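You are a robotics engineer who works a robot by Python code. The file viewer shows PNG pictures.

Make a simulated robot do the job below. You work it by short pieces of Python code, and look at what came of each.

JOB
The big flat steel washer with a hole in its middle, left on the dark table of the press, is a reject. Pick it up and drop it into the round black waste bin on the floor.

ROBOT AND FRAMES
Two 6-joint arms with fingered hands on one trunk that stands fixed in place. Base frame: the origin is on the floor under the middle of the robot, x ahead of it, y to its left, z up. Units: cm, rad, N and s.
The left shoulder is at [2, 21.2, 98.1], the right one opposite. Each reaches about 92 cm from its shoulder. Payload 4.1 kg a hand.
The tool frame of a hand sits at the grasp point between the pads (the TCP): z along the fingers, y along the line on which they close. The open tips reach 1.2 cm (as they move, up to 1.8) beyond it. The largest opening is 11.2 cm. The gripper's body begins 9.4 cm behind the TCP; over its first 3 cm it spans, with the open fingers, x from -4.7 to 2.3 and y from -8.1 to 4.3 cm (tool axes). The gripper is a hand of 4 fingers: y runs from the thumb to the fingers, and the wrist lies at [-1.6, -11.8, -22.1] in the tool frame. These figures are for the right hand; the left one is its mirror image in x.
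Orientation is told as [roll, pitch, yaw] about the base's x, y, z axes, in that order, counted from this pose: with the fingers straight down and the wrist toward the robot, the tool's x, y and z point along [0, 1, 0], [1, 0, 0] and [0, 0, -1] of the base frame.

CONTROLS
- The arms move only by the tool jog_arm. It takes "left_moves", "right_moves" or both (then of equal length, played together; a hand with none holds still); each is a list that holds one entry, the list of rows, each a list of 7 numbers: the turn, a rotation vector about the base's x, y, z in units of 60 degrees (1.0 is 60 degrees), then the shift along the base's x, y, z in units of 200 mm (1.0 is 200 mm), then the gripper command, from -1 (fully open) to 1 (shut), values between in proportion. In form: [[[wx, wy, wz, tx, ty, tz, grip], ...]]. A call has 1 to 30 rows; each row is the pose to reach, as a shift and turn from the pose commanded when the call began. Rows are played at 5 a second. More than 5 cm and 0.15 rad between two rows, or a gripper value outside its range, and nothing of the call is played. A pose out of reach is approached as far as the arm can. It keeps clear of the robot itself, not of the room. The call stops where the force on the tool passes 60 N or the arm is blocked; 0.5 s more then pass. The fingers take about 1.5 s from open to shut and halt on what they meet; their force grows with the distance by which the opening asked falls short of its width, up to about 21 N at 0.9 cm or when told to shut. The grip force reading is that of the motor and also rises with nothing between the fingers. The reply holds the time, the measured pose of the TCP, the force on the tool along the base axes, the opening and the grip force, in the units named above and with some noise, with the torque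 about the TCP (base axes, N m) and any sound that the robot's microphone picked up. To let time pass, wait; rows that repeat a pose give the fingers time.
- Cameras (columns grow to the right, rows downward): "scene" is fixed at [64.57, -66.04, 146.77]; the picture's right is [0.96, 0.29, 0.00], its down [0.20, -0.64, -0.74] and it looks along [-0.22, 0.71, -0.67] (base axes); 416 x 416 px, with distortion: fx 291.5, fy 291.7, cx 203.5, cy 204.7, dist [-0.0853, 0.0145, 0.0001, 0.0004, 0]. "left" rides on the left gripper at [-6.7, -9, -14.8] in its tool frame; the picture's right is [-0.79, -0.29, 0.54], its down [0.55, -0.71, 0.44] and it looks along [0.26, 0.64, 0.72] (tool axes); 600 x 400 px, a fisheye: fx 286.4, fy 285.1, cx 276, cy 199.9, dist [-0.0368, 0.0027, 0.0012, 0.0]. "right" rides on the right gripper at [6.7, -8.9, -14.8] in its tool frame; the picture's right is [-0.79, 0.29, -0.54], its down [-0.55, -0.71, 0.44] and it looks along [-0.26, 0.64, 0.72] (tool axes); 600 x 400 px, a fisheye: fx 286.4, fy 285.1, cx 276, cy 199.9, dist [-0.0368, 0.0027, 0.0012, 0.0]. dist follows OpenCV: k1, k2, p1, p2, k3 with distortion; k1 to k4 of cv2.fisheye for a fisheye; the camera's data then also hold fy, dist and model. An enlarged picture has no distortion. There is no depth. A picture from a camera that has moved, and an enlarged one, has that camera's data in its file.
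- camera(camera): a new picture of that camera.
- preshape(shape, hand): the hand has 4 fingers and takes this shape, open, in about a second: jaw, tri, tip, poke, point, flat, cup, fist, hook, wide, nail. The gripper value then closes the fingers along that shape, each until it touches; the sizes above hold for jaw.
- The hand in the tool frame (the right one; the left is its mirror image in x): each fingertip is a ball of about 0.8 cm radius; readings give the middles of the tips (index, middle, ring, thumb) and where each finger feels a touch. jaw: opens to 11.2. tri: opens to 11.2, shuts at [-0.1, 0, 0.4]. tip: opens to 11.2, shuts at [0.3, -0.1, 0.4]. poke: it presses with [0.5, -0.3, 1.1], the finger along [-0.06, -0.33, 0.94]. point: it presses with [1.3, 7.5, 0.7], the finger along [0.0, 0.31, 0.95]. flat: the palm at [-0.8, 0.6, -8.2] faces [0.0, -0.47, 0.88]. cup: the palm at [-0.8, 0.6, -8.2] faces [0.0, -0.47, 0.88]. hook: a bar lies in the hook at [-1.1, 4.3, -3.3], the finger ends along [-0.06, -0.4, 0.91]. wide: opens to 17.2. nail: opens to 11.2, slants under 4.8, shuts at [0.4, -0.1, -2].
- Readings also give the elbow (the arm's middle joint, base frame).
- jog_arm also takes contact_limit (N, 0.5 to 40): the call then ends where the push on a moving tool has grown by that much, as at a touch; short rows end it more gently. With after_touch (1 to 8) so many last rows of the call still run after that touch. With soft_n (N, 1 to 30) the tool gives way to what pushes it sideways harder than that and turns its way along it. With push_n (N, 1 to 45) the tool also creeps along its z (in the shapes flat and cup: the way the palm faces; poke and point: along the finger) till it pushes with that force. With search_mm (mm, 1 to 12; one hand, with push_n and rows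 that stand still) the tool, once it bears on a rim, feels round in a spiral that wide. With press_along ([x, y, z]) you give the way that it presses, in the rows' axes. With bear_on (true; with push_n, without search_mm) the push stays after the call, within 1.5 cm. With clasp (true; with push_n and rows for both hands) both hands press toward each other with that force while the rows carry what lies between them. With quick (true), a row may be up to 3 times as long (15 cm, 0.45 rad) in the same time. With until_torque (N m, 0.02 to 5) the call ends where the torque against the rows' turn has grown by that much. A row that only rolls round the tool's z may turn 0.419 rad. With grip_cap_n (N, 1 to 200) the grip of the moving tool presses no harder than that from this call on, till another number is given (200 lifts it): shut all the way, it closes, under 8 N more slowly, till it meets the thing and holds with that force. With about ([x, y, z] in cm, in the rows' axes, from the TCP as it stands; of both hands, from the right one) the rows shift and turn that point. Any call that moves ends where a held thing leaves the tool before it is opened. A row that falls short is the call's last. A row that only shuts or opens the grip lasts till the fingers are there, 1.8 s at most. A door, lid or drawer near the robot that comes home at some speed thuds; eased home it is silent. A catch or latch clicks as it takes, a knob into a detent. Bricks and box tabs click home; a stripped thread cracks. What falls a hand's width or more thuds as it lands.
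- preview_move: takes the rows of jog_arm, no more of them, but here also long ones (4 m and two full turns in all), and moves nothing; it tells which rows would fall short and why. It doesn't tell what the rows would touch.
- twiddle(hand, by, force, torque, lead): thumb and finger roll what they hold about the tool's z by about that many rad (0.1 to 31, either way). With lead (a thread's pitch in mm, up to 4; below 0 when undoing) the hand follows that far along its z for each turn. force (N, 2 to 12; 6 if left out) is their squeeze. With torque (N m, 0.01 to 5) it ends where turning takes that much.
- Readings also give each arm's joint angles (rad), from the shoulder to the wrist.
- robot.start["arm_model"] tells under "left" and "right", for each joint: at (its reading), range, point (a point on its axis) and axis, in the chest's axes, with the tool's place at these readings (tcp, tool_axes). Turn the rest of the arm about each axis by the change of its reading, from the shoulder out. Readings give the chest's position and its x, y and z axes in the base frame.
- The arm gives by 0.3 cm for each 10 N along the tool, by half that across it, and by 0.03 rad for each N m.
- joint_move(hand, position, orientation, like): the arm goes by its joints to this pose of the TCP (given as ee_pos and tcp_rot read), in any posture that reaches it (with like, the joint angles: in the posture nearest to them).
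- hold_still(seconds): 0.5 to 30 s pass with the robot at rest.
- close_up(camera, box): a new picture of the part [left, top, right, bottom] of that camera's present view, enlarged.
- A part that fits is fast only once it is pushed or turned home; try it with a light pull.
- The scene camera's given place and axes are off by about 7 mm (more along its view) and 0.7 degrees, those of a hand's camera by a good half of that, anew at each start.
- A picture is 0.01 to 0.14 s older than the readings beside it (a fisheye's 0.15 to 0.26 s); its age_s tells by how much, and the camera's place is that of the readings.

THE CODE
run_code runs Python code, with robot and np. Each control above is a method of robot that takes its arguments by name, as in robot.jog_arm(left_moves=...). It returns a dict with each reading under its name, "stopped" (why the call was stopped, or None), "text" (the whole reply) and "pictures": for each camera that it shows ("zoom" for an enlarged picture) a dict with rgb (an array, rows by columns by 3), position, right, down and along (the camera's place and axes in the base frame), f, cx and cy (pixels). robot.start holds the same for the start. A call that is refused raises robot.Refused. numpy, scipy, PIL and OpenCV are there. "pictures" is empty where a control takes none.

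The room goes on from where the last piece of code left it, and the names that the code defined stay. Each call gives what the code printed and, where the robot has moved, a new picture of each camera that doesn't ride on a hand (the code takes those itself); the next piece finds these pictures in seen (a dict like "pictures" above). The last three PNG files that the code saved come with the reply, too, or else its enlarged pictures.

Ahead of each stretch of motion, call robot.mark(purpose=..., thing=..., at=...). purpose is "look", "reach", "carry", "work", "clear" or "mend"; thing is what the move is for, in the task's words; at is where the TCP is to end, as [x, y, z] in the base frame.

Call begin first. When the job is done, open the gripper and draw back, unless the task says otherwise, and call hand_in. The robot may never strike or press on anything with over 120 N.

Request:
begin()

```text
The code runs in /workdir/runs/start0.
time_s: 0.0
left_ee_pos: [43.23, 48.35, 107.0]
left_tcp_rot: [0.0, -0.001, 0.359]
left_ft_force: [-0.4, 0.3, -0.4]
left_moment: [0.0, 0.0, 0.01]
left_width: 11.16
left_grasp_force: 0.1
left_shape: jaw
left_fingertips: [[-1.23, 6.33, 0.29], [1.13, 6.36, 0.41], [3.44, 6.4, -0.03], [-0.01, -6.39, 0.11]]
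left_joint angles: [0.236, -0.023, 0.0, 1.831, -0.576, 0.646, 0.353]
left_elbow: [4.62, 34.74, 132.95]
right_ee_pos: [46.44, 0.06, 110.99]
right_tcp_rot: [-0.001, -0.001, 0.36]
right_ft_force: [0.1, 0.4, 0.4]
right_moment: [0.02, -0.01, -0.02]
right_width: 11.18
right_grasp_force: 0.0
right_shape: jaw
right_fingertips: [[1.2, 6.34, 0.39], [-1.11, 6.38, 0.35], [-3.38, 6.43, -0.05], [0.03, -6.41, 0.18]]
right_joint angles: [-0.778, 0.302, 0.0, 1.772, -0.681, 0.792, 0.731]
right_elbow: [12.33, -23.5, 134.0]
chest position: [-0.07, 0.06, 97.99]
chest axes: [[1.0, 0.0, 0.0], [0.0, 1.0, 0.0], [0.0, 0.0, 1.0]]
at 0 s; pictures: scene
```

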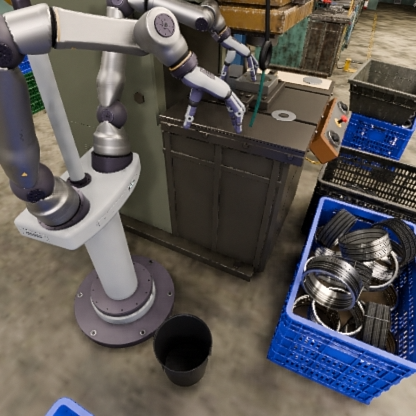

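```python
from PIL import Image
import cv2
print(robot.start.keys())
for k,v in robot.start['pictures'].items():
    print(k,{a:b for a,b in v.items() if a!='rgb'})
def save(p,name,s=1):
    im=Image.fromarray(p['rgb'].astype(np.uint8))
    if s!=1: im=im.resize((int(im.width*s),int(im.height*s)),Image.LANCZOS)
    im.save(name)
S0=robot.camera(camera='scene')['pictures']['scene']
L0=robot.camera(camera='left')['pictures']['left']
R0=robot.camera(camera='right')['pictures']['right']
save(S0,'s0.png',2.5);save(L0,'l0.png',2);save(R0,'r0.png',2)
for p in (L0,R0): print({a:b for a,b in p.items() if a!='rgb'})
print(robot.start['arm_model'])
```

```text
dict_keys(['stopped', 'text', 'time_s', 'left_ee_pos', 'left_tcp_rot', 'left_ft_force', 'left_moment', 'left_width', 'left_grasp_force', 'left_shape', 'left_fingertips', 'left_joint angles', 'left_elbow', 'right_ee_pos', 'right_tcp_rot', 'right_ft_force', 'right_moment', 'right_width', 'right_grasp_force', 'right_shape', 'right_fingertips', 'right_joint angles', 'right_elbow', 'chest position', 'chest axes', 'pictures', 'arm_model'])
scene {'position': array([ 64.57, -66.04, 146.77]), 'right': array([0.9564, 0.292 , 0.    ]), 'down': array([ 0.1953, -0.6396, -0.7435]), 'along': array([-0.2171,  0.7111, -0.6687]), 'f': 291.5, 'cx': 203.5, 'cy': 204.7, 'fy': 291.7, 'dist': array([-0.0853,  0.0145,  0.0001,  0.0004,  0.    ]), 'model': 'radial', 'age_s': 0.074}
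right {'position': array([ 35.49,   3.2 , 125.68]), 'right': array([ 0.5474, -0.6412,  0.5378]), 'down': array([-0.471 , -0.7672, -0.4353]), 'along': array([ 0.6918, -0.015 , -0.722 ]), 'f': 286.4, 'cx': 276.0, 'cy': 199.9, 'fy': 285.1, 'dist': array([-0.0368,  0.0027,  0.0012,  0.    ]), 'model': 'fisheye', 'age_s': 0.207}
left {'position': array([ 37.16,  38.89, 121.52]), 'right': array([ 0.0109, -0.8425, -0.5385]), 'down': array([-0.8591,  0.2677, -0.4362]), 'along': array([ 0.5118,  0.4674, -0.7208]), 'f': 286.4, 'cx': 276.0, 'cy': 199.9, 'fy': 285.1, 'dist': array([-0.0368,  0.0027,  0.0012,  0.    ]), 'model': 'fisheye', 'age_s': 0.212}
{'position': array([ 37.16,  38.89, 121.52]), 'right': array([ 0.0109, -0.8425, -0.5385]), 'down': array([-0.8591,  0.2677, -0.4362]), 'along': array([ 0.5118,  0.4674, -0.7208]), 'f': 286.4, 'cx': 276.0, 'cy': 199.9, 'fy': 285.1, 'dist': array([-0.0368,  0.0027,  0.0012,  0.    ]), 'model': 'fisheye', 'age_s': 0.212}
{'position': array([ 35.49,   3.2 , 125.68]), 'right': array([ 0.5474, -0.6412,  0.5378]), 'down': array([-0.471 , -0.7672, -0.4353]), 'along': array([ 0.6918, -0.015 , -0.722 ]), 'f': 286.4, 'cx': 276.0, 'cy': 199.9, 'fy': 285.1, 'dist': array([-0.0368,  0.0027,  0.0012,  0.    ]), 'model': 'fisheye', 'age_s': 0.207}
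{'left': {'at': [0.23544, -0.02321, 0.0, 1.83085, -0.57596, 0.6456, 0.35256], 'range': [[-2.25147, 2.25147], [-1.46608, 2.05949], [0.0, 0.0], [0.03491, 2.56563], [-2.86234, 2.86234], [-2.00713, 2.00713], [-3.00197, 3.00197]], 'point': [[2.0, 15.66, -15.14], [2.0, 21.19, 0.0], [1.75, 24.96, 10.51], [4.69, 34.59, 34.81], [14.01, 37.18, 35.39], [31.61, 45.81, 30.99], [35.56, 47.29, 25.4]], 'axis': [[0.0, 0.3429, 0.9394], [-0.2333, 0.9134, -0.3334], [0.0, 0.0, 0.0], [-0.2333, 0.9134, -0.3334], [-0.9453, -0.1326, 0.2981], [-0.0715, 0.9756, 0.2075], [-0.5635, -0.2111, 0.7987]], 'slides': [False, False, False, False, False, False, False], 'tcp': [43.26, 48.41, 8.85], 'tool_axes': [[-0.3513, 0.9363, -0.0003], [0.9363, 0.3513, -0.0001], [0.0, -0.0003, -1.0]]}, 'right': {'at': [-0.77789, 0.30194, 0.0, 1.77116, -0.68103, 0.7929, 0.73094], 'range': [[-2.25147, 2.25147], [-1.46608, 2.05949], [0.0, 0.0], [0.03491, 2.56563], [-2.86234, 2.86234], [-2.00713, 2.00713], [-3.00197, 3.00197]], 'point': [[2.0, -15.66, -15.14], [2.0, -21.19, 0.0], [4.37, -22.66, 10.81], [12.36, -23.43, 35.87], [19.21, -16.69, 37.11], [35.9, -5.69, 35.02], [39.84, -4.21, 29.42]], 'axis': [[0.0, 0.3429, -0.9394], [-0.7018, 0.6692, 0.2443], [0.0, 0.0, 0.0], [-0.7018, 0.6692, 0.2443], [0.6244, 0.7429, -0.2413], [-0.7611, 0.5093, -0.4016], [0.5632, 0.2119, -0.7987]], 'slides': [False, False, False, False, False, False, False], 'tcp': [46.38, 0.01, 12.88], 'tool_axes': [[-0.352, 0.936, 0.0001], [0.936, 0.352, -0.0001], [-0.0001, 0.0001, -1.0]]}}
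at 0 s; pictures: s0.png, l0.png, r0.png
```

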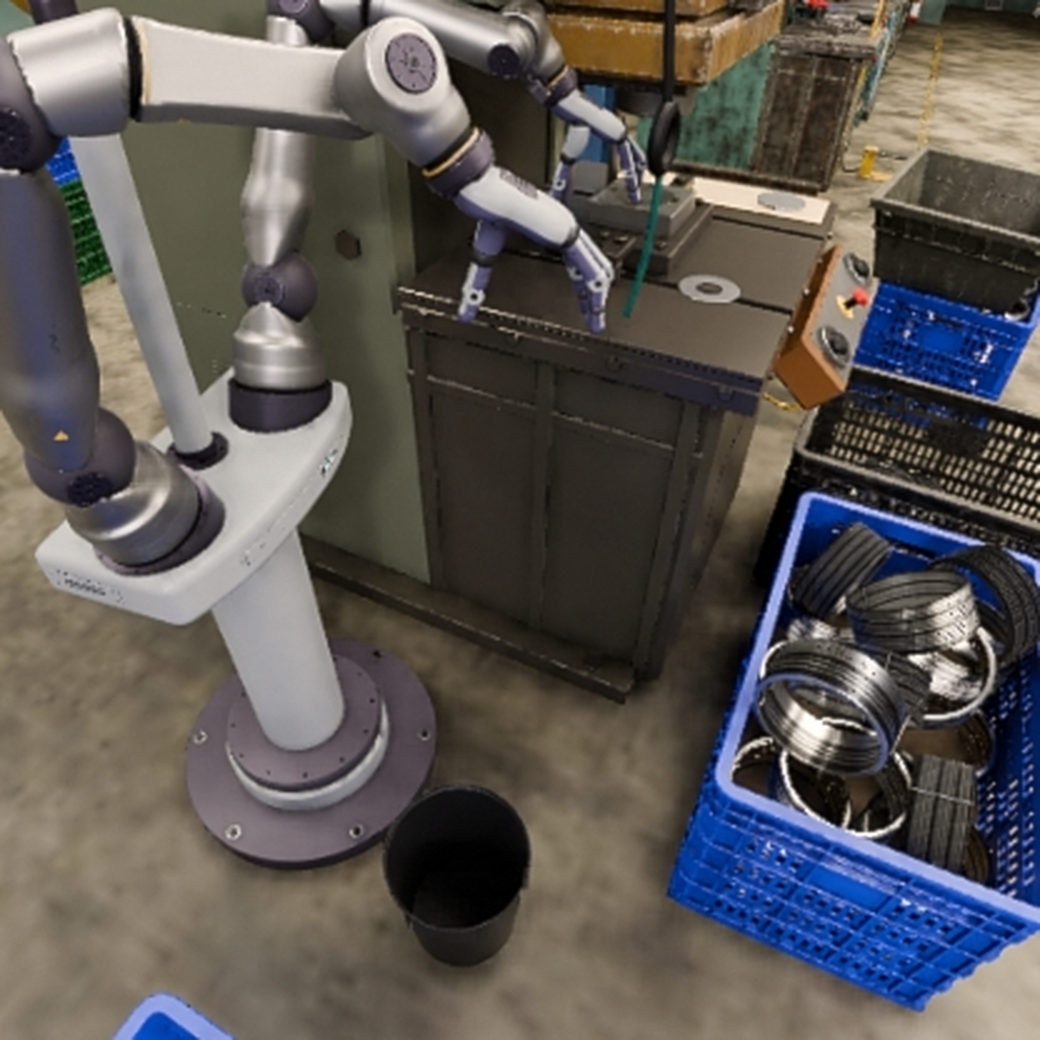

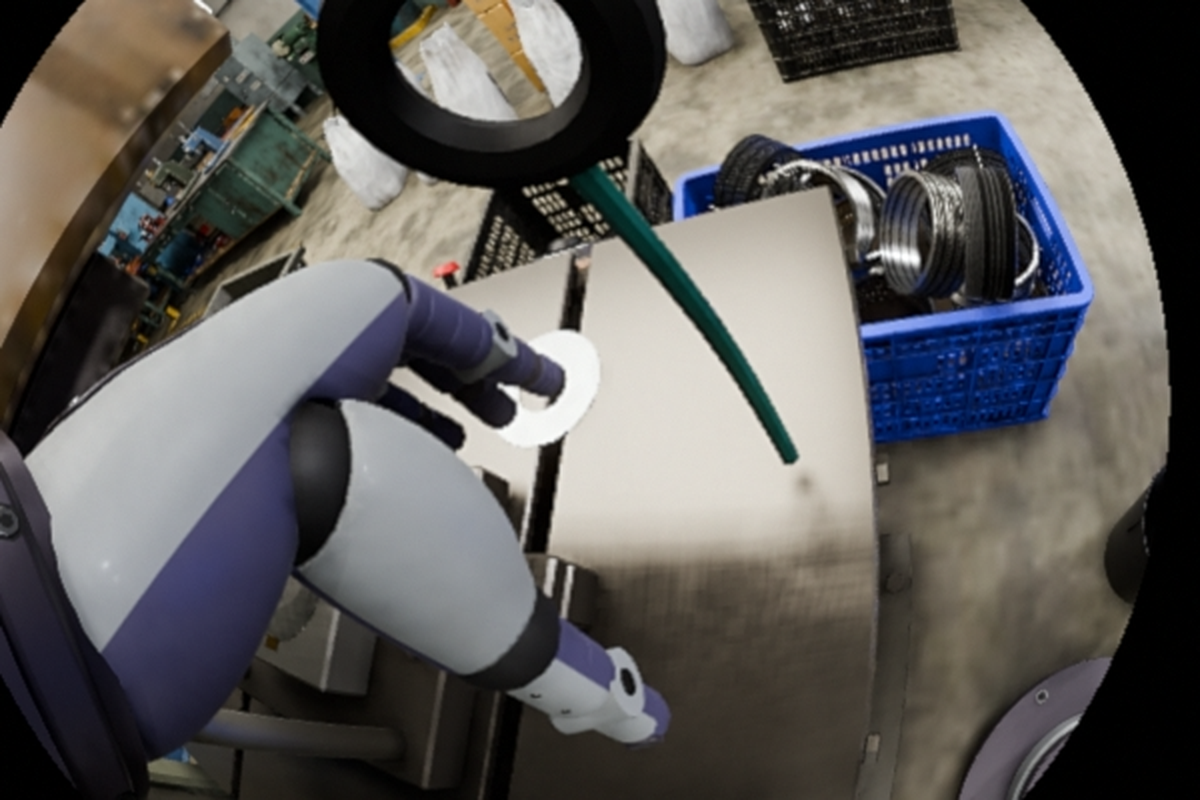

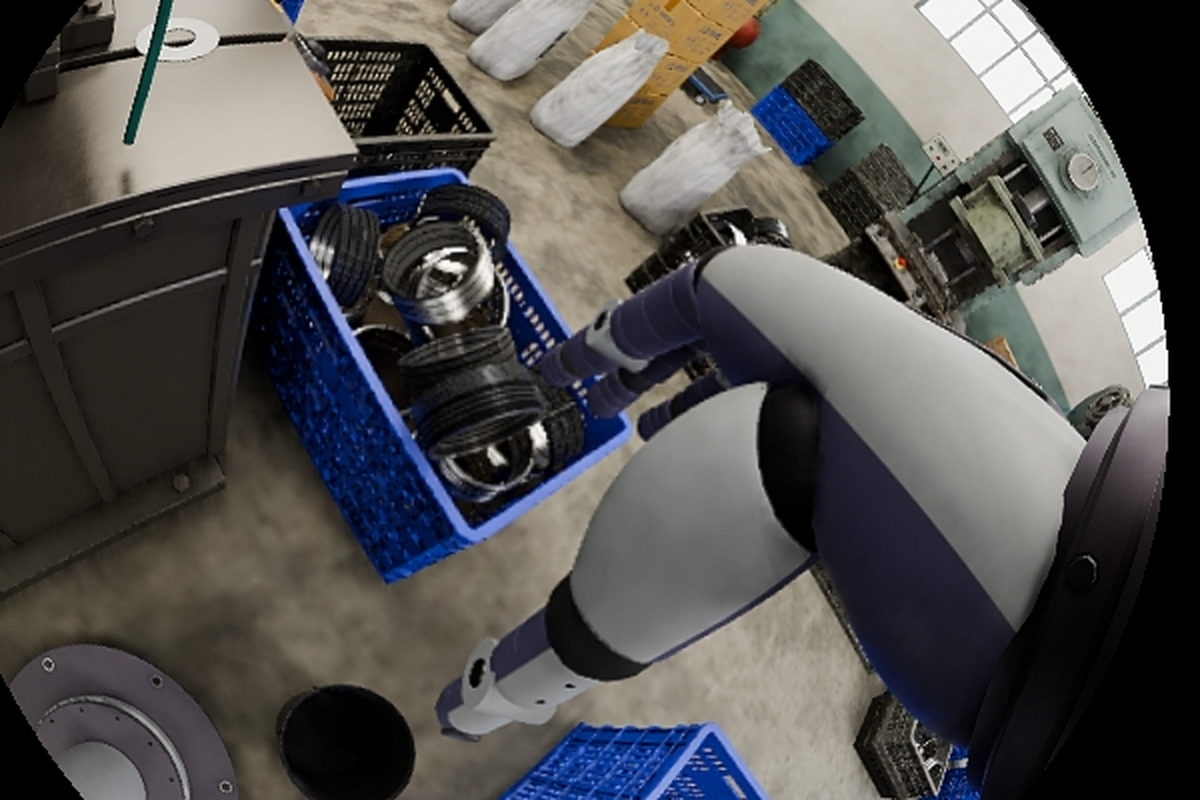

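```python
ZS=robot.close_up(camera='scene',box=[245,75,325,155])['pictures']['zoom']
ZL=robot.close_up(camera='left',box=[220,130,340,250])['pictures']['zoom']
ZR=robot.close_up(camera='right',box=[40,0,140,80])['pictures']['zoom']
for p,n in ((ZS,'zs'),(ZL,'zl'),(ZR,'zr')):
    print(p['rgb'].shape,{a:b for a,b in p.items() if a!='rgb'})
    save(p,n+'.png',2 if p['rgb'].shape[1]<600 else 1)
```

```text
(416, 416, 3) {'position': array([ 64.57, -66.04, 146.77]), 'right': array([0.9564, 0.292 , 0.    ]), 'down': array([ 0.1953, -0.6396, -0.7435]), 'along': array([-0.2171,  0.7111, -0.6687]), 'f': 1444.5, 'cx': -206.1, 'cy': 662.8, 'age_s': 0.074}
(600, 600, 3) {'position': array([ 37.16,  38.89, 121.52]), 'right': array([ 0.0109, -0.8425, -0.5385]), 'down': array([-0.8591,  0.2677, -0.4362]), 'along': array([ 0.5118,  0.4674, -0.7208]), 'f': 1373.4, 'cx': 279.5, 'cy': 351.1, 'age_s': 0.212}
(600, 600, 3) {'position': array([ 35.49,   3.2 , 125.68]), 'right': array([ 0.5474, -0.6412,  0.5378]), 'down': array([-0.471 , -0.7672, -0.4353]), 'along': array([ 0.6918, -0.015 , -0.722 ]), 'f': 364.3, 'cx': 781.1, 'cy': 781.1, 'age_s': 0.207}
at 0 s; pictures: zs.png, zl.png, zr.png
```

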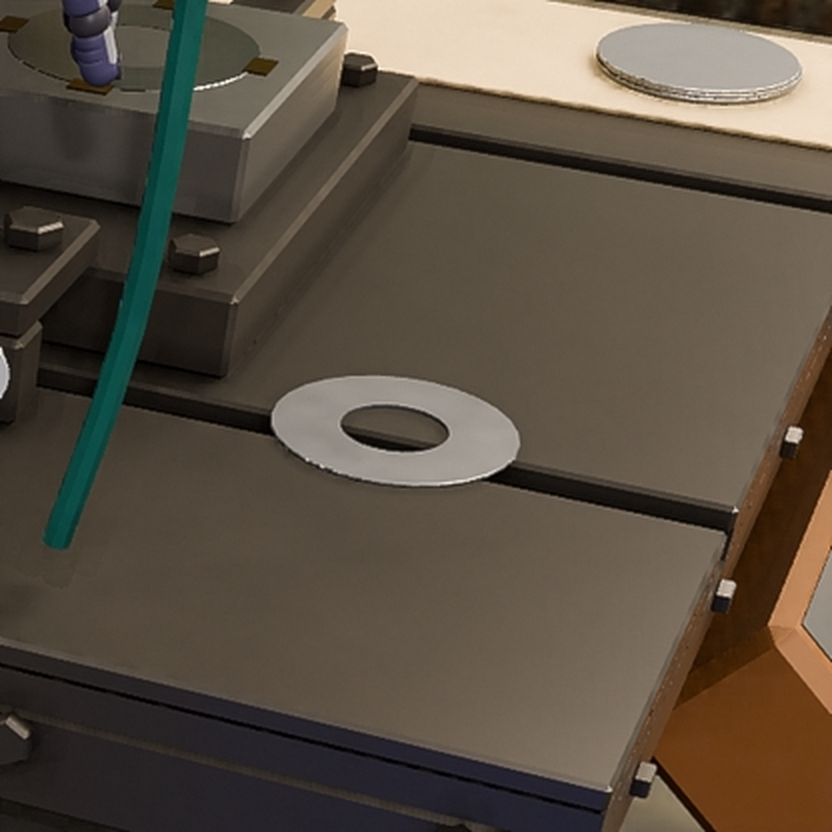

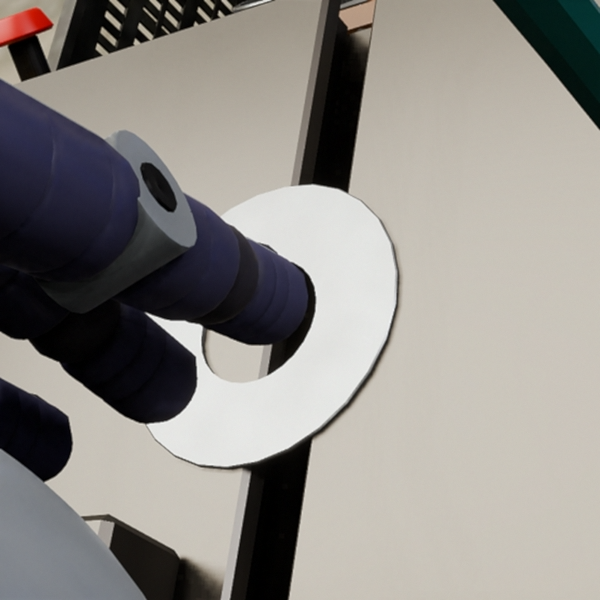

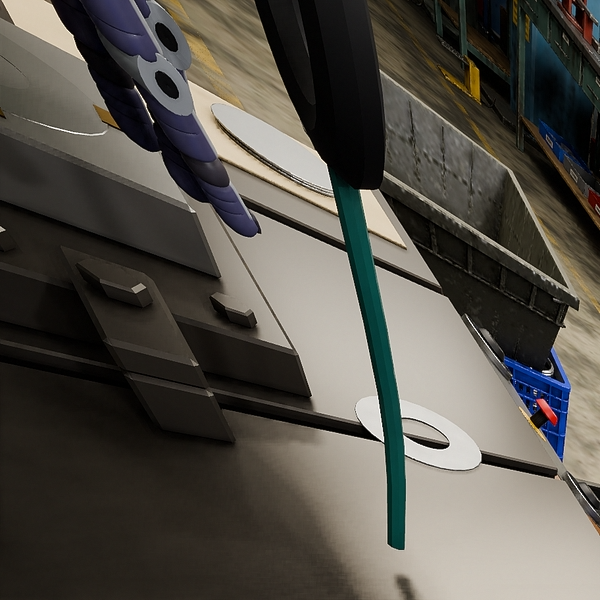

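```python
def ray(p,u,v):
    f=p['f'];fy=p.get('fy',f)
    m=p.get('model')
    if m=='fisheye':
        K=np.array([[f,0,p['cx']],[0,fy,p['cy']],[0,0,1.]])
        xd=(u-p['cx'])/f;yd=(v-p['cy'])/fy;rd=np.hypot(xd,yd);k=p['dist'];th=rd
        for _ in range(30): th=rd/(1+k[0]*th**2+k[1]*th**4+k[2]*th**6+k[3]*th**8)
        d=np.array([np.sin(th)*xd/rd,np.sin(th)*yd/rd,np.cos(th)])
    elif m=='radial':
        K=np.array([[f,0,p['cx']],[0,fy,p['cy']],[0,0,1.]])
        x,y=cv2.undistortPointsIter(np.array([[[u,v]]],float),K,np.array(p['dist'],float),None,None,(3,100,1e-9))[0,0]
        d=np.array([x,y,1])
    else: d=np.array([(u-p['cx'])/f,(v-p['cy'])/fy,1])
    d=d[0]*p['right']+d[1]*p['down']+d[2]*p['along']
    return np.array(p['position'],float),d/np.linalg.norm(d)
def proj(p,X):
    X=np.atleast_2d(X)-p['position']
    x,y,z=X@p['right'],X@p['down'],X@p['along']
    f=p['f'];fy=p.get('fy',f);m=p.get('model')
    if m=='fisheye':
        r=np.hypot(x,y);th=np.arctan2(r,z);k=p['dist'];td=th*(1+k[0]*th**2+k[1]*th**4+k[2]*th**6+k[3]*th**8)
        a,b=x/r*td,y/r*td
    elif m=='radial':
        a,b=x/z,y/z;r2=a*a+b*b;k=p['dist'];s=1+k[0]*r2+k[1]*r2*r2
        a,b=a*s,b*s
    else: a,b=x/z,y/z
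    return np.stack([f*a+p['cx'],fy*b+p['cy']],1)
def tri(*obs):
    A=np.zeros((3,3));b=np.zeros(3);rs=[ray(*o) for o in obs]
    for o,d in rs:
        M=np.eye(3)-np.outer(d,d);A+=M;b+=M@o
    X=np.linalg.solve(A,b)
    return X.round(2),[round(float(np.linalg.norm(np.cross(X-o,d))),2) for o,d in rs]
def onz(p,u,v,z):
    o,d=ray(p,u,v);return o+d*(z-o[2])/d[2]
print('washer',tri((ZS,395/2,429/2),(ZL,268,322),(ZR,419,432)))
print('washer',tri((ZS,395/2,429/2),(ZL,268,322)),tri((ZL,268,322),(ZR,419,432)))
print('hose tip',tri((ZS,57/2,545/2),(L0,791/2,461/2),(ZR,397,547)))
print('table corner',tri((ZS,610/2,793/2),(L0,829/2,187/2),(R0,357/2,153/2)))
print('slot end near',tri((ZS,724/2,531/2),(L0,592/2,243/2),(ZR,556,478)))
print('die corner',tri((ZS,225/2,376/2),(ZR,311,396)))
print('ring',tri((S0,664/2.5,140/2.5),(L0,490/2,30/2)))
print('hose top',tri((S0,658/2.5,178/2.5),(L0,585/2,175/2),(ZR,345,185)))
print('bin rim',tri((S0,457/2.5,857/2.5),(R0,347/2,745/2)))
ZB=robot.close_up(camera='scene',box=[140,305,230,395])['pictures']['zoom']
ZB2=robot.close_up(camera='right',box=[125,320,225,400])['pictures']['zoom']
ZT=robot.close_up(camera='scene',box=[190,0,350,160])['pictures']['zoom']
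for p,n in ((ZB,'zb'),(ZB2,'zb2'),(ZT,'zt')):
    save(p,n+'.png',2 if p['rgb'].shape[1]<600 else 1)
```

```text
washer (array([62.04, 61.24, 89.6 ]), [1.46, 1.09, 0.86])
washer (array([62.44, 60.94, 89.66]), [1.2, 1.2]) (array([60.11, 59.14, 91.04]), [0.08, 0.08])
hose tip (array([50.2 , 42.79, 91.4 ]), [1.14, 0.64, 0.51])
table corner (array([72.93, 34.47, 88.74]), [1.07, 0.73, 0.6])
slot end near (array([76.38, 56.92, 89.  ]), [1.35, 0.98, 1.33])
die corner (array([54.78, 67.4 , 88.63]), [0.69, 0.69])
ring (array([ 53.44,  44.16, 118.1 ]), [0.89, 0.89])
hose top (array([ 52.58,  44.6 , 112.45]), [1.36, 0.98, 0.5])
bin rim (array([ 42.45, -20.85,  25.54]), [0.6, 0.6])
at 0 s; pictures: zb.png, zb2.png, zt.png
```

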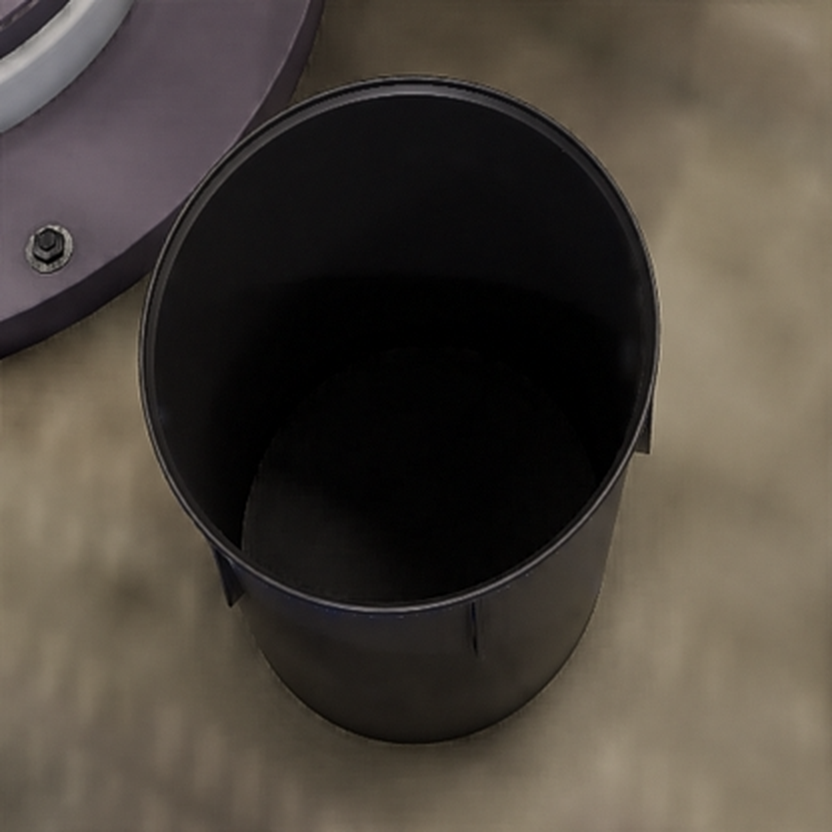

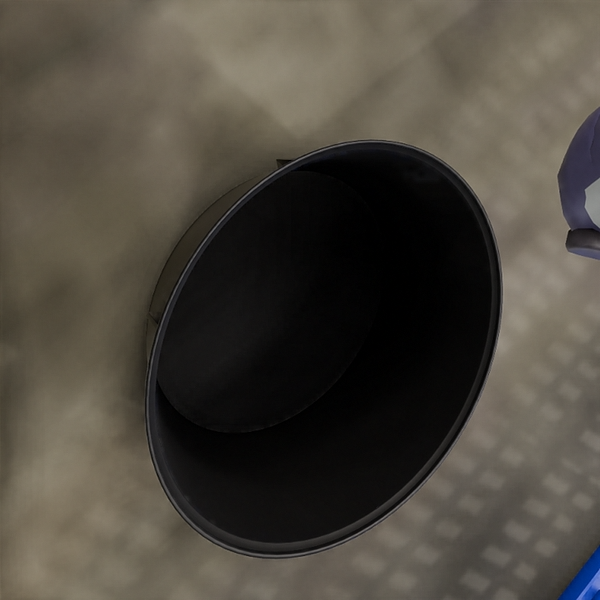

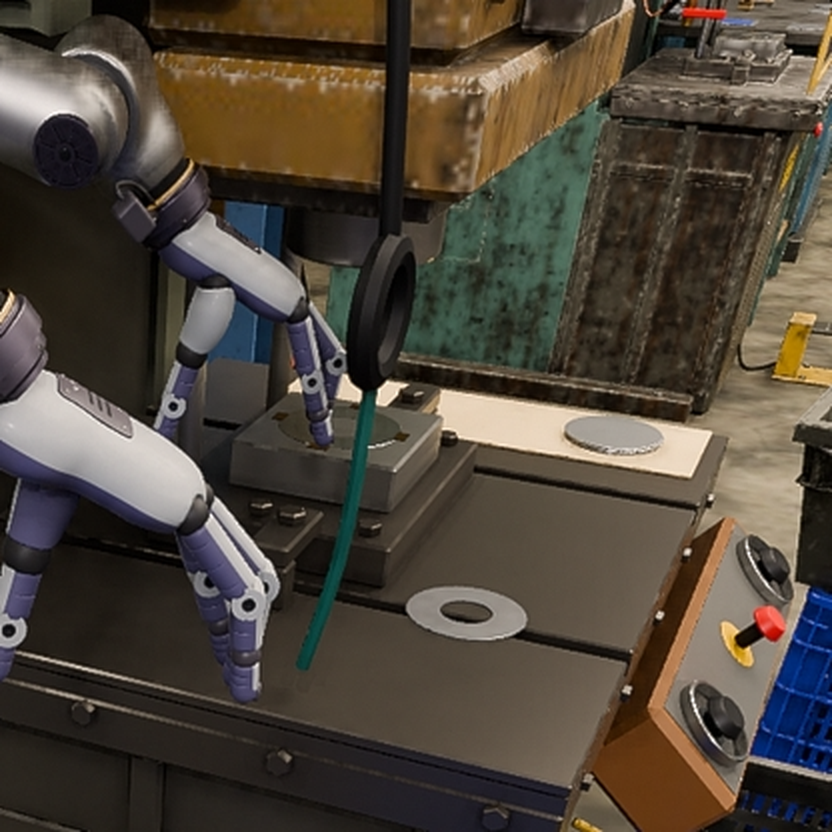

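```python
ZL2=robot.close_up(camera='left',box=[20,0,220,200])['pictures']['zoom']
ZL3=robot.close_up(camera='left',box=[130,0,350,160])['pictures']['zoom']
ZS3=robot.close_up(camera='scene',box=[90,0,260,170])['pictures']['zoom']
for p,n in ((ZL2,'zl2'),(ZL3,'zl3'),(ZS3,'zs3')):
    print({a:b for a,b in p.items() if a in('f','cx','cy')})
    save(p,n+'.png',2 if p['rgb'].shape[1]<600 else 1.5)
```

```text
{'f': 279.7, 'cx': 599.7, 'cy': 599.7}
{'f': 567.6, 'cx': 412.5, 'cy': 623.8}
{'f': 667.7, 'cx': 277.9, 'cy': 495.5}
at 0 s; pictures: zl2.png, zl3.png, zs3.png
```

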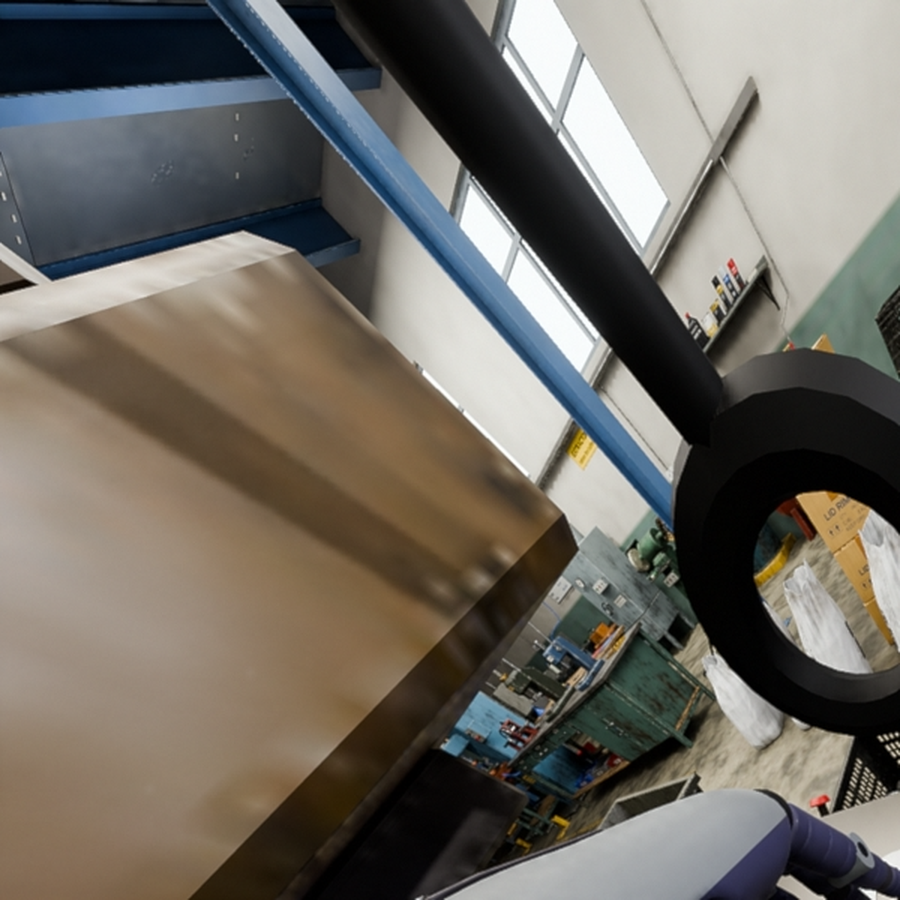

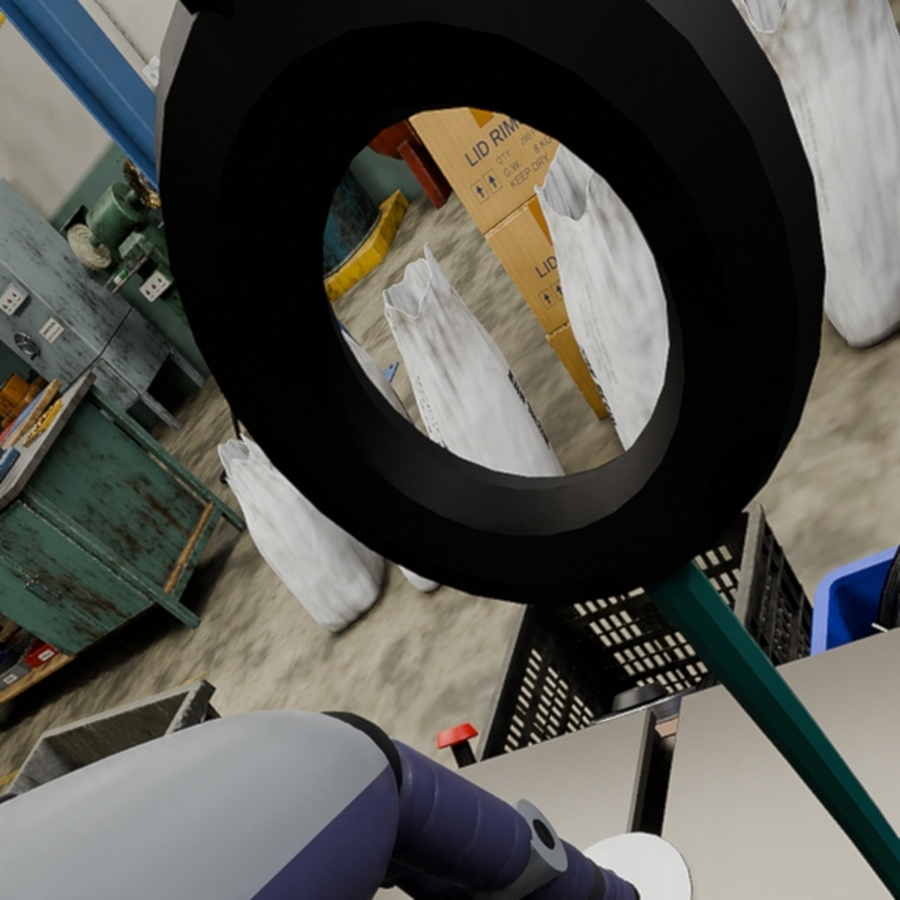

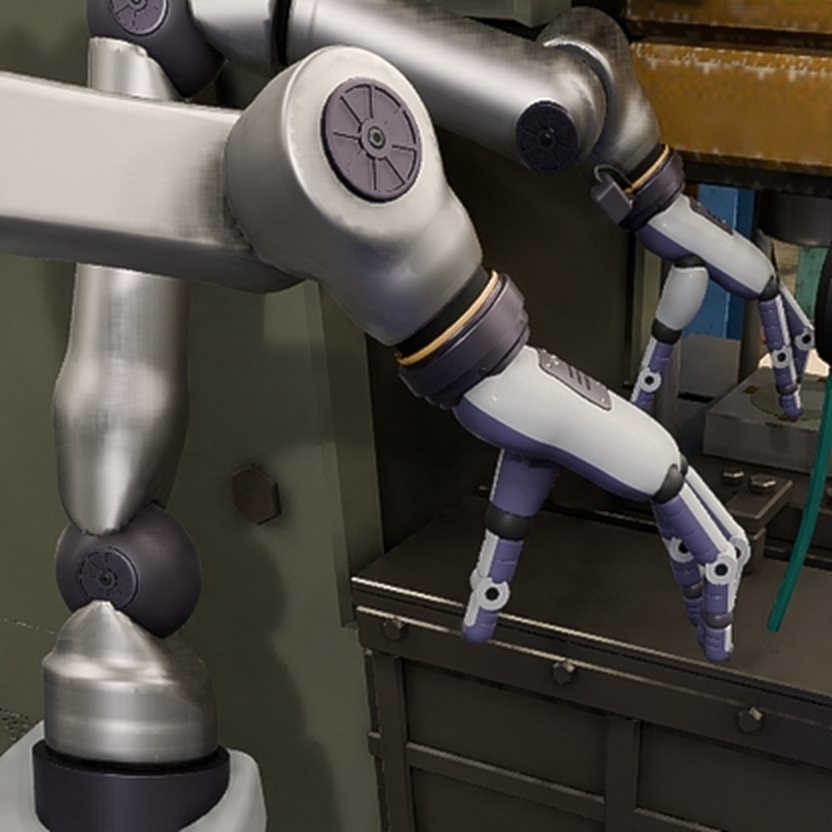

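```python
from scipy.spatial.transform import Rotation as Rot
from PIL import ImageDraw
R0t=np.array([[0,1,0],[1,0,0],[0,0,-1.]]).T
def Rt(rpy): return Rot.from_euler('xyz',rpy).as_matrix()@R0t
def tips(r,h): return np.array(r[h+'_ee_pos'])+np.array(r[h+'_fingertips'])@Rt(r[h+'_tcp_rot']).T
st=robot.start
TL=tips(st,'left');TR=tips(st,'right')
print(TL,TR)
def draw(p,name,pts,s=1,lines=[]):
    im=Image.fromarray(p['rgb'].astype(np.uint8))
    if s!=1: im=im.resize((int(im.width*s),int(im.height*s)),Image.LANCZOS)
    d=ImageDraw.Draw(im)
    if len(pts):
        for u,v in (proj(p,np.array(pts))+0.5)*s: d.ellipse([u-3,v-3,u+3,v+3],outline='red')
    for l in lines:
        q=(proj(p,np.array(l))+0.5)*s;d.line([tuple(a) for a in q],fill='lime')
    im.save(name)
ZS4=robot.close_up(camera='scene',box=[170,50,270,150])['pictures']['zoom']
draw(ZS4,'a.png',list(TL)+list(TR)+[L0['position']],2.4)
draw(L0,'b.png',list(TL),2)
draw(ZR,'c.png',list(TL),1.5)
print('ram bottom corner',tri((ZT,474/2,193/2),(ZL2,563/1.5,515/1.5)))
print('ram top corner',tri((ZT,481/2,92/2),(ZL2,297/1.5,252/1.5)))
print('ring top',tri((ZT,391/2,235/2),(ZL2,703/1.5,410/1.5)))
print('rod',[onz(ZT,398/2,5/2,z).round(1) for z in (130,133,136,139)])
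```

```text
[[ 49.58886831  49.42248552 106.71633014]
 [ 48.78791005  51.64261458 106.5963602 ]
 [ 48.01335688  53.81924785 107.03639998]
 [ 37.25099062  46.09562644 106.88361006]] [[ 51.95135754   3.41626596 110.60514039]
 [ 52.80249277   1.26845887 110.64749035]
 [ 53.64843231  -0.8381795  111.04980995]
 [ 40.43056804  -2.17010486 110.80356018]]
ram bottom corner (array([ 58.27,  53.83, 124.15]), [0.83, 0.83])
ram top corner (array([ 57.77,  53.45, 130.46]), [0.69, 0.69])
ring top (array([ 53.55,  45.07, 122.85]), [0.91, 0.91])
rod [array([ 44. , 116.2, 130. ]), array([ 47.6,  83.6, 133. ]), array([ 51.3,  51. , 136. ]), array([ 55. ,  18.4, 139. ])]
at 0 s; pictures: a.png, b.png, c.png
```

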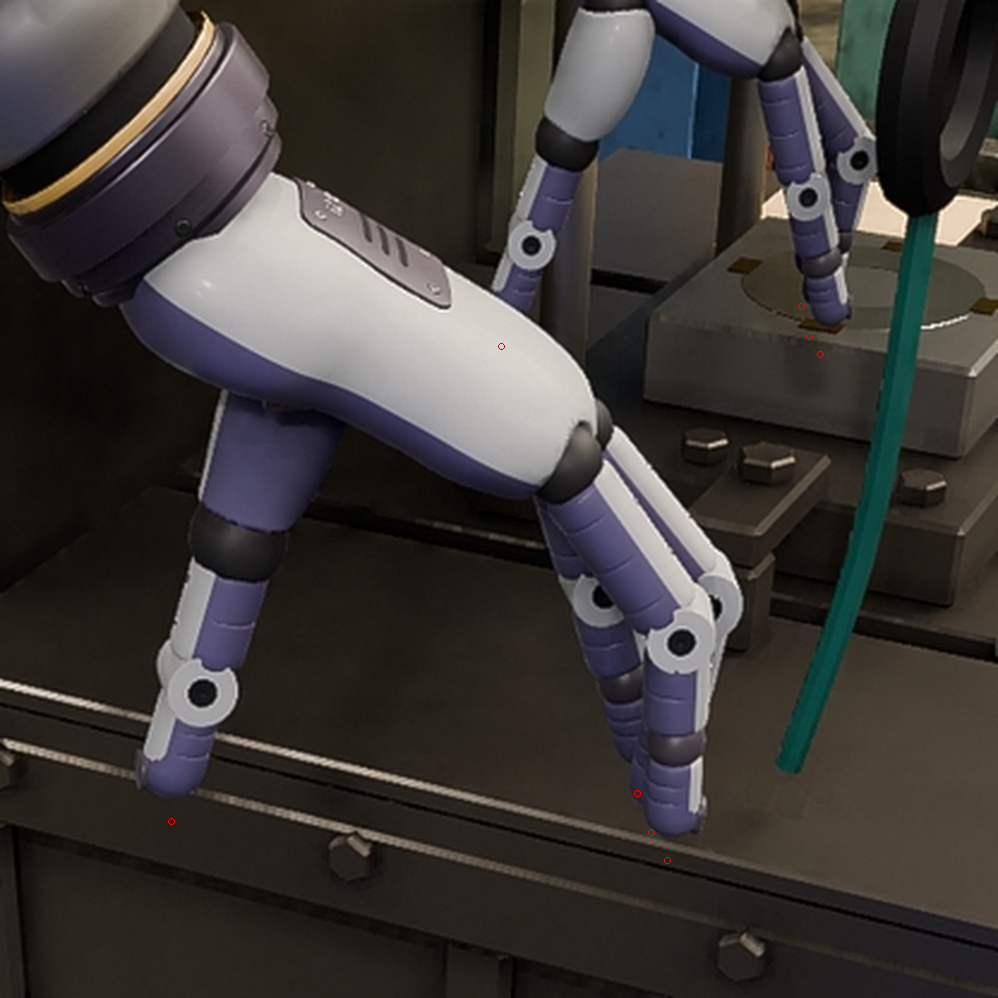

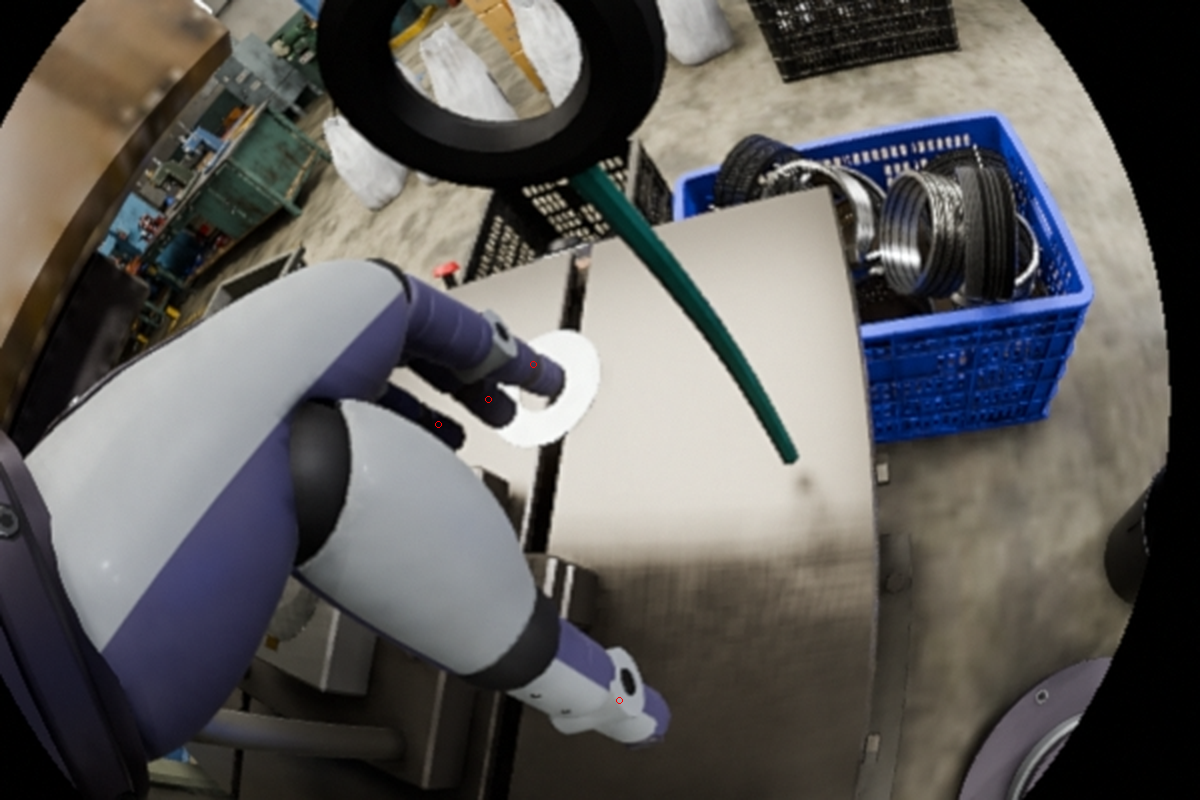

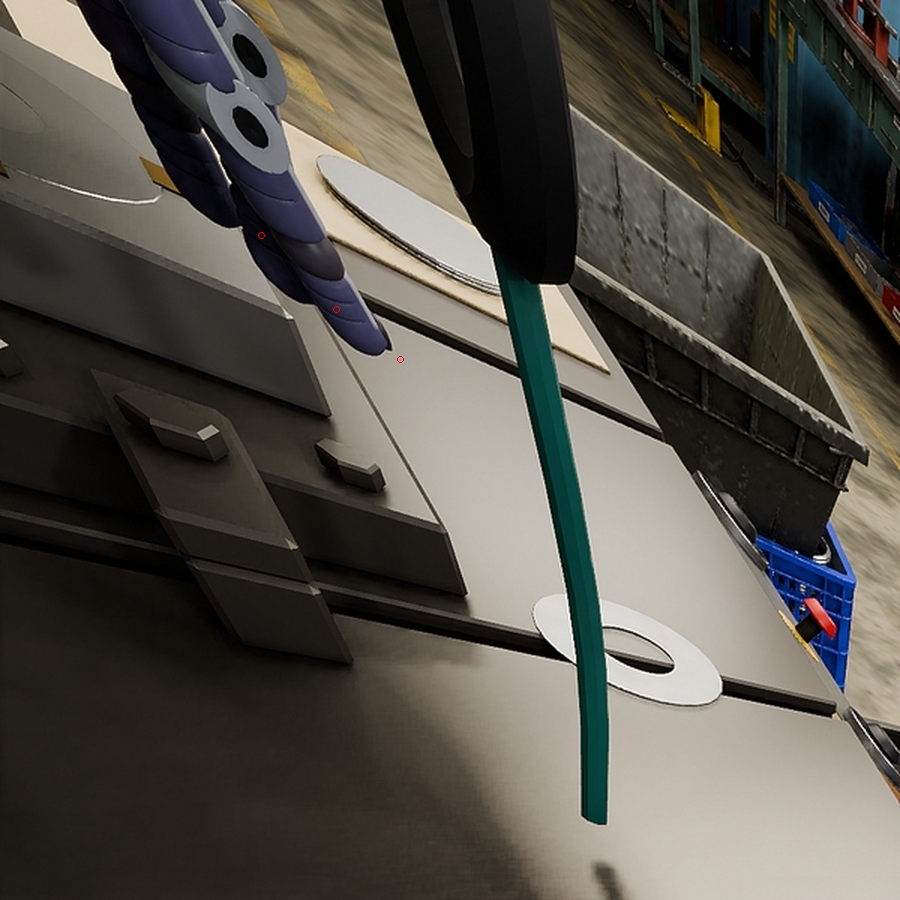

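```python
ZLa=robot.close_up(camera='left',box=[200,150,300,250])['pictures']['zoom']
ZLb=robot.close_up(camera='left',box=[255,300,355,400])['pictures']['zoom']
ZLc=robot.close_up(camera='left',box=[260,70,440,250])['pictures']['zoom']
for p,n in ((ZLa,'a'),(ZLb,'b'),(ZLc,'c')):
    draw(p,n+'.png',list(TL),1.5)
```

```text
at 0 s; pictures: a.png, b.png, c.png
```

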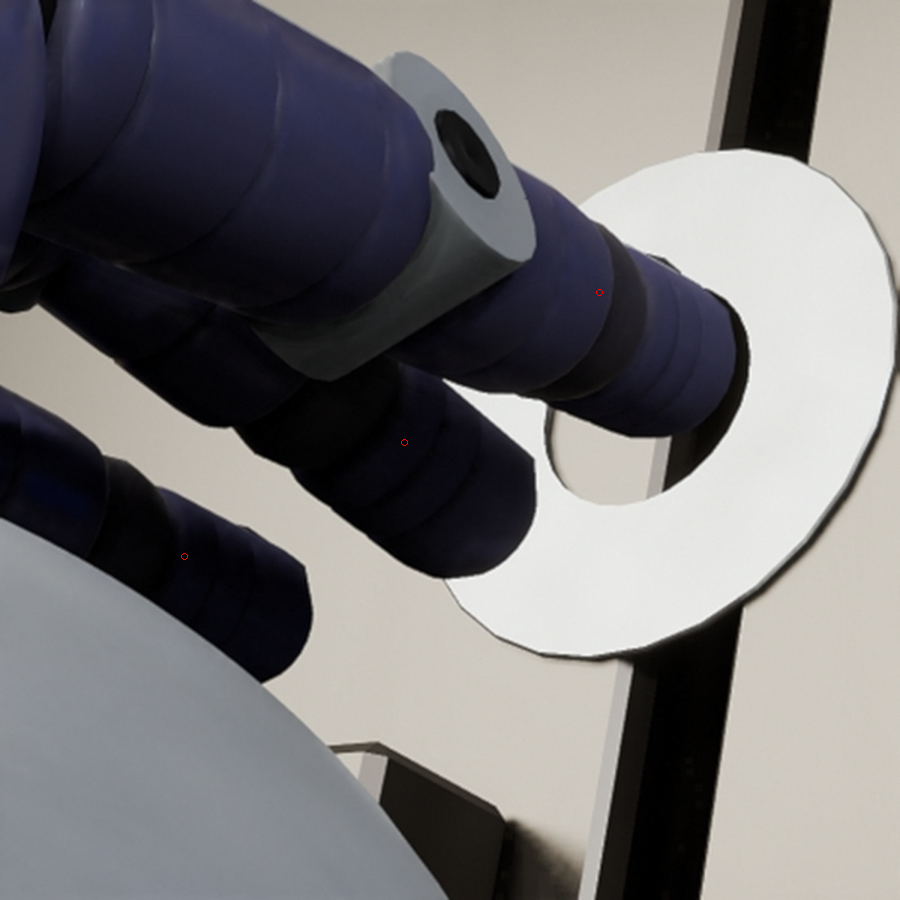

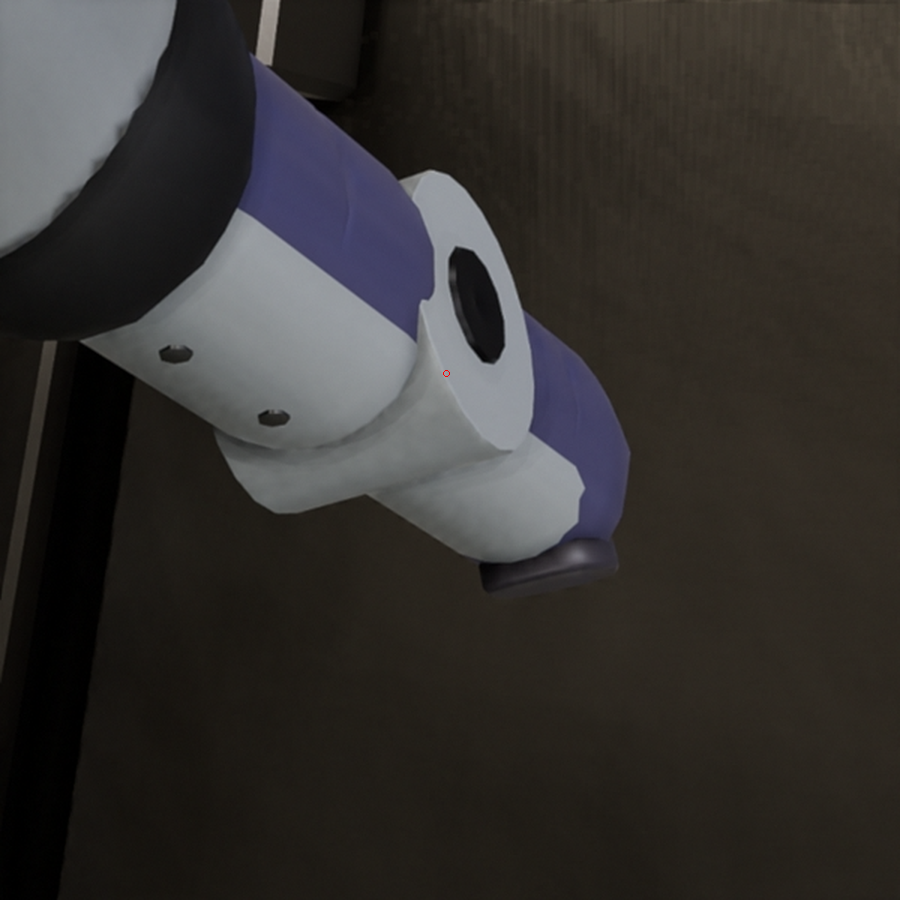

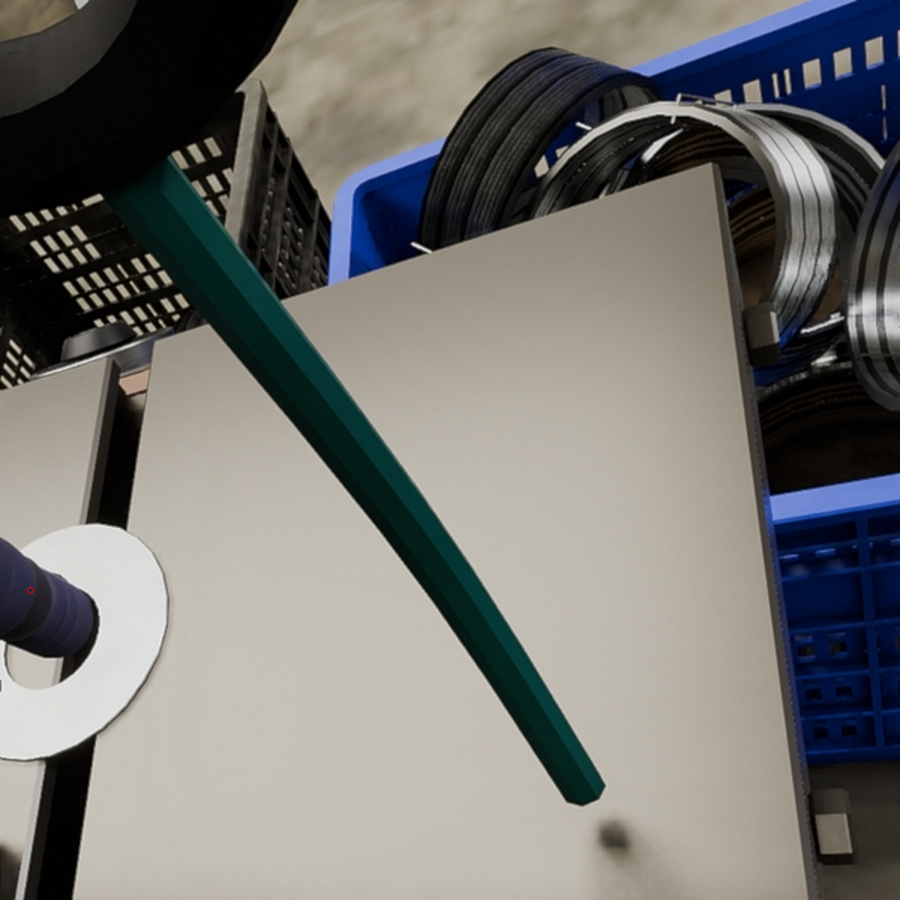

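```python
ZRa=robot.close_up(camera='right',box=[250,140,350,240])['pictures']['zoom']
ZRb=robot.close_up(camera='right',box=[190,300,290,400])['pictures']['zoom']
ZRc=robot.close_up(camera='right',box=[80,0,200,120])['pictures']['zoom']
for p,n in ((ZRa,'a'),(ZRb,'b'),(ZRc,'c')):
    draw(p,n+'.png',list(TR),1.5)
```

```text
at 0 s; pictures: a.png, b.png, c.png
```

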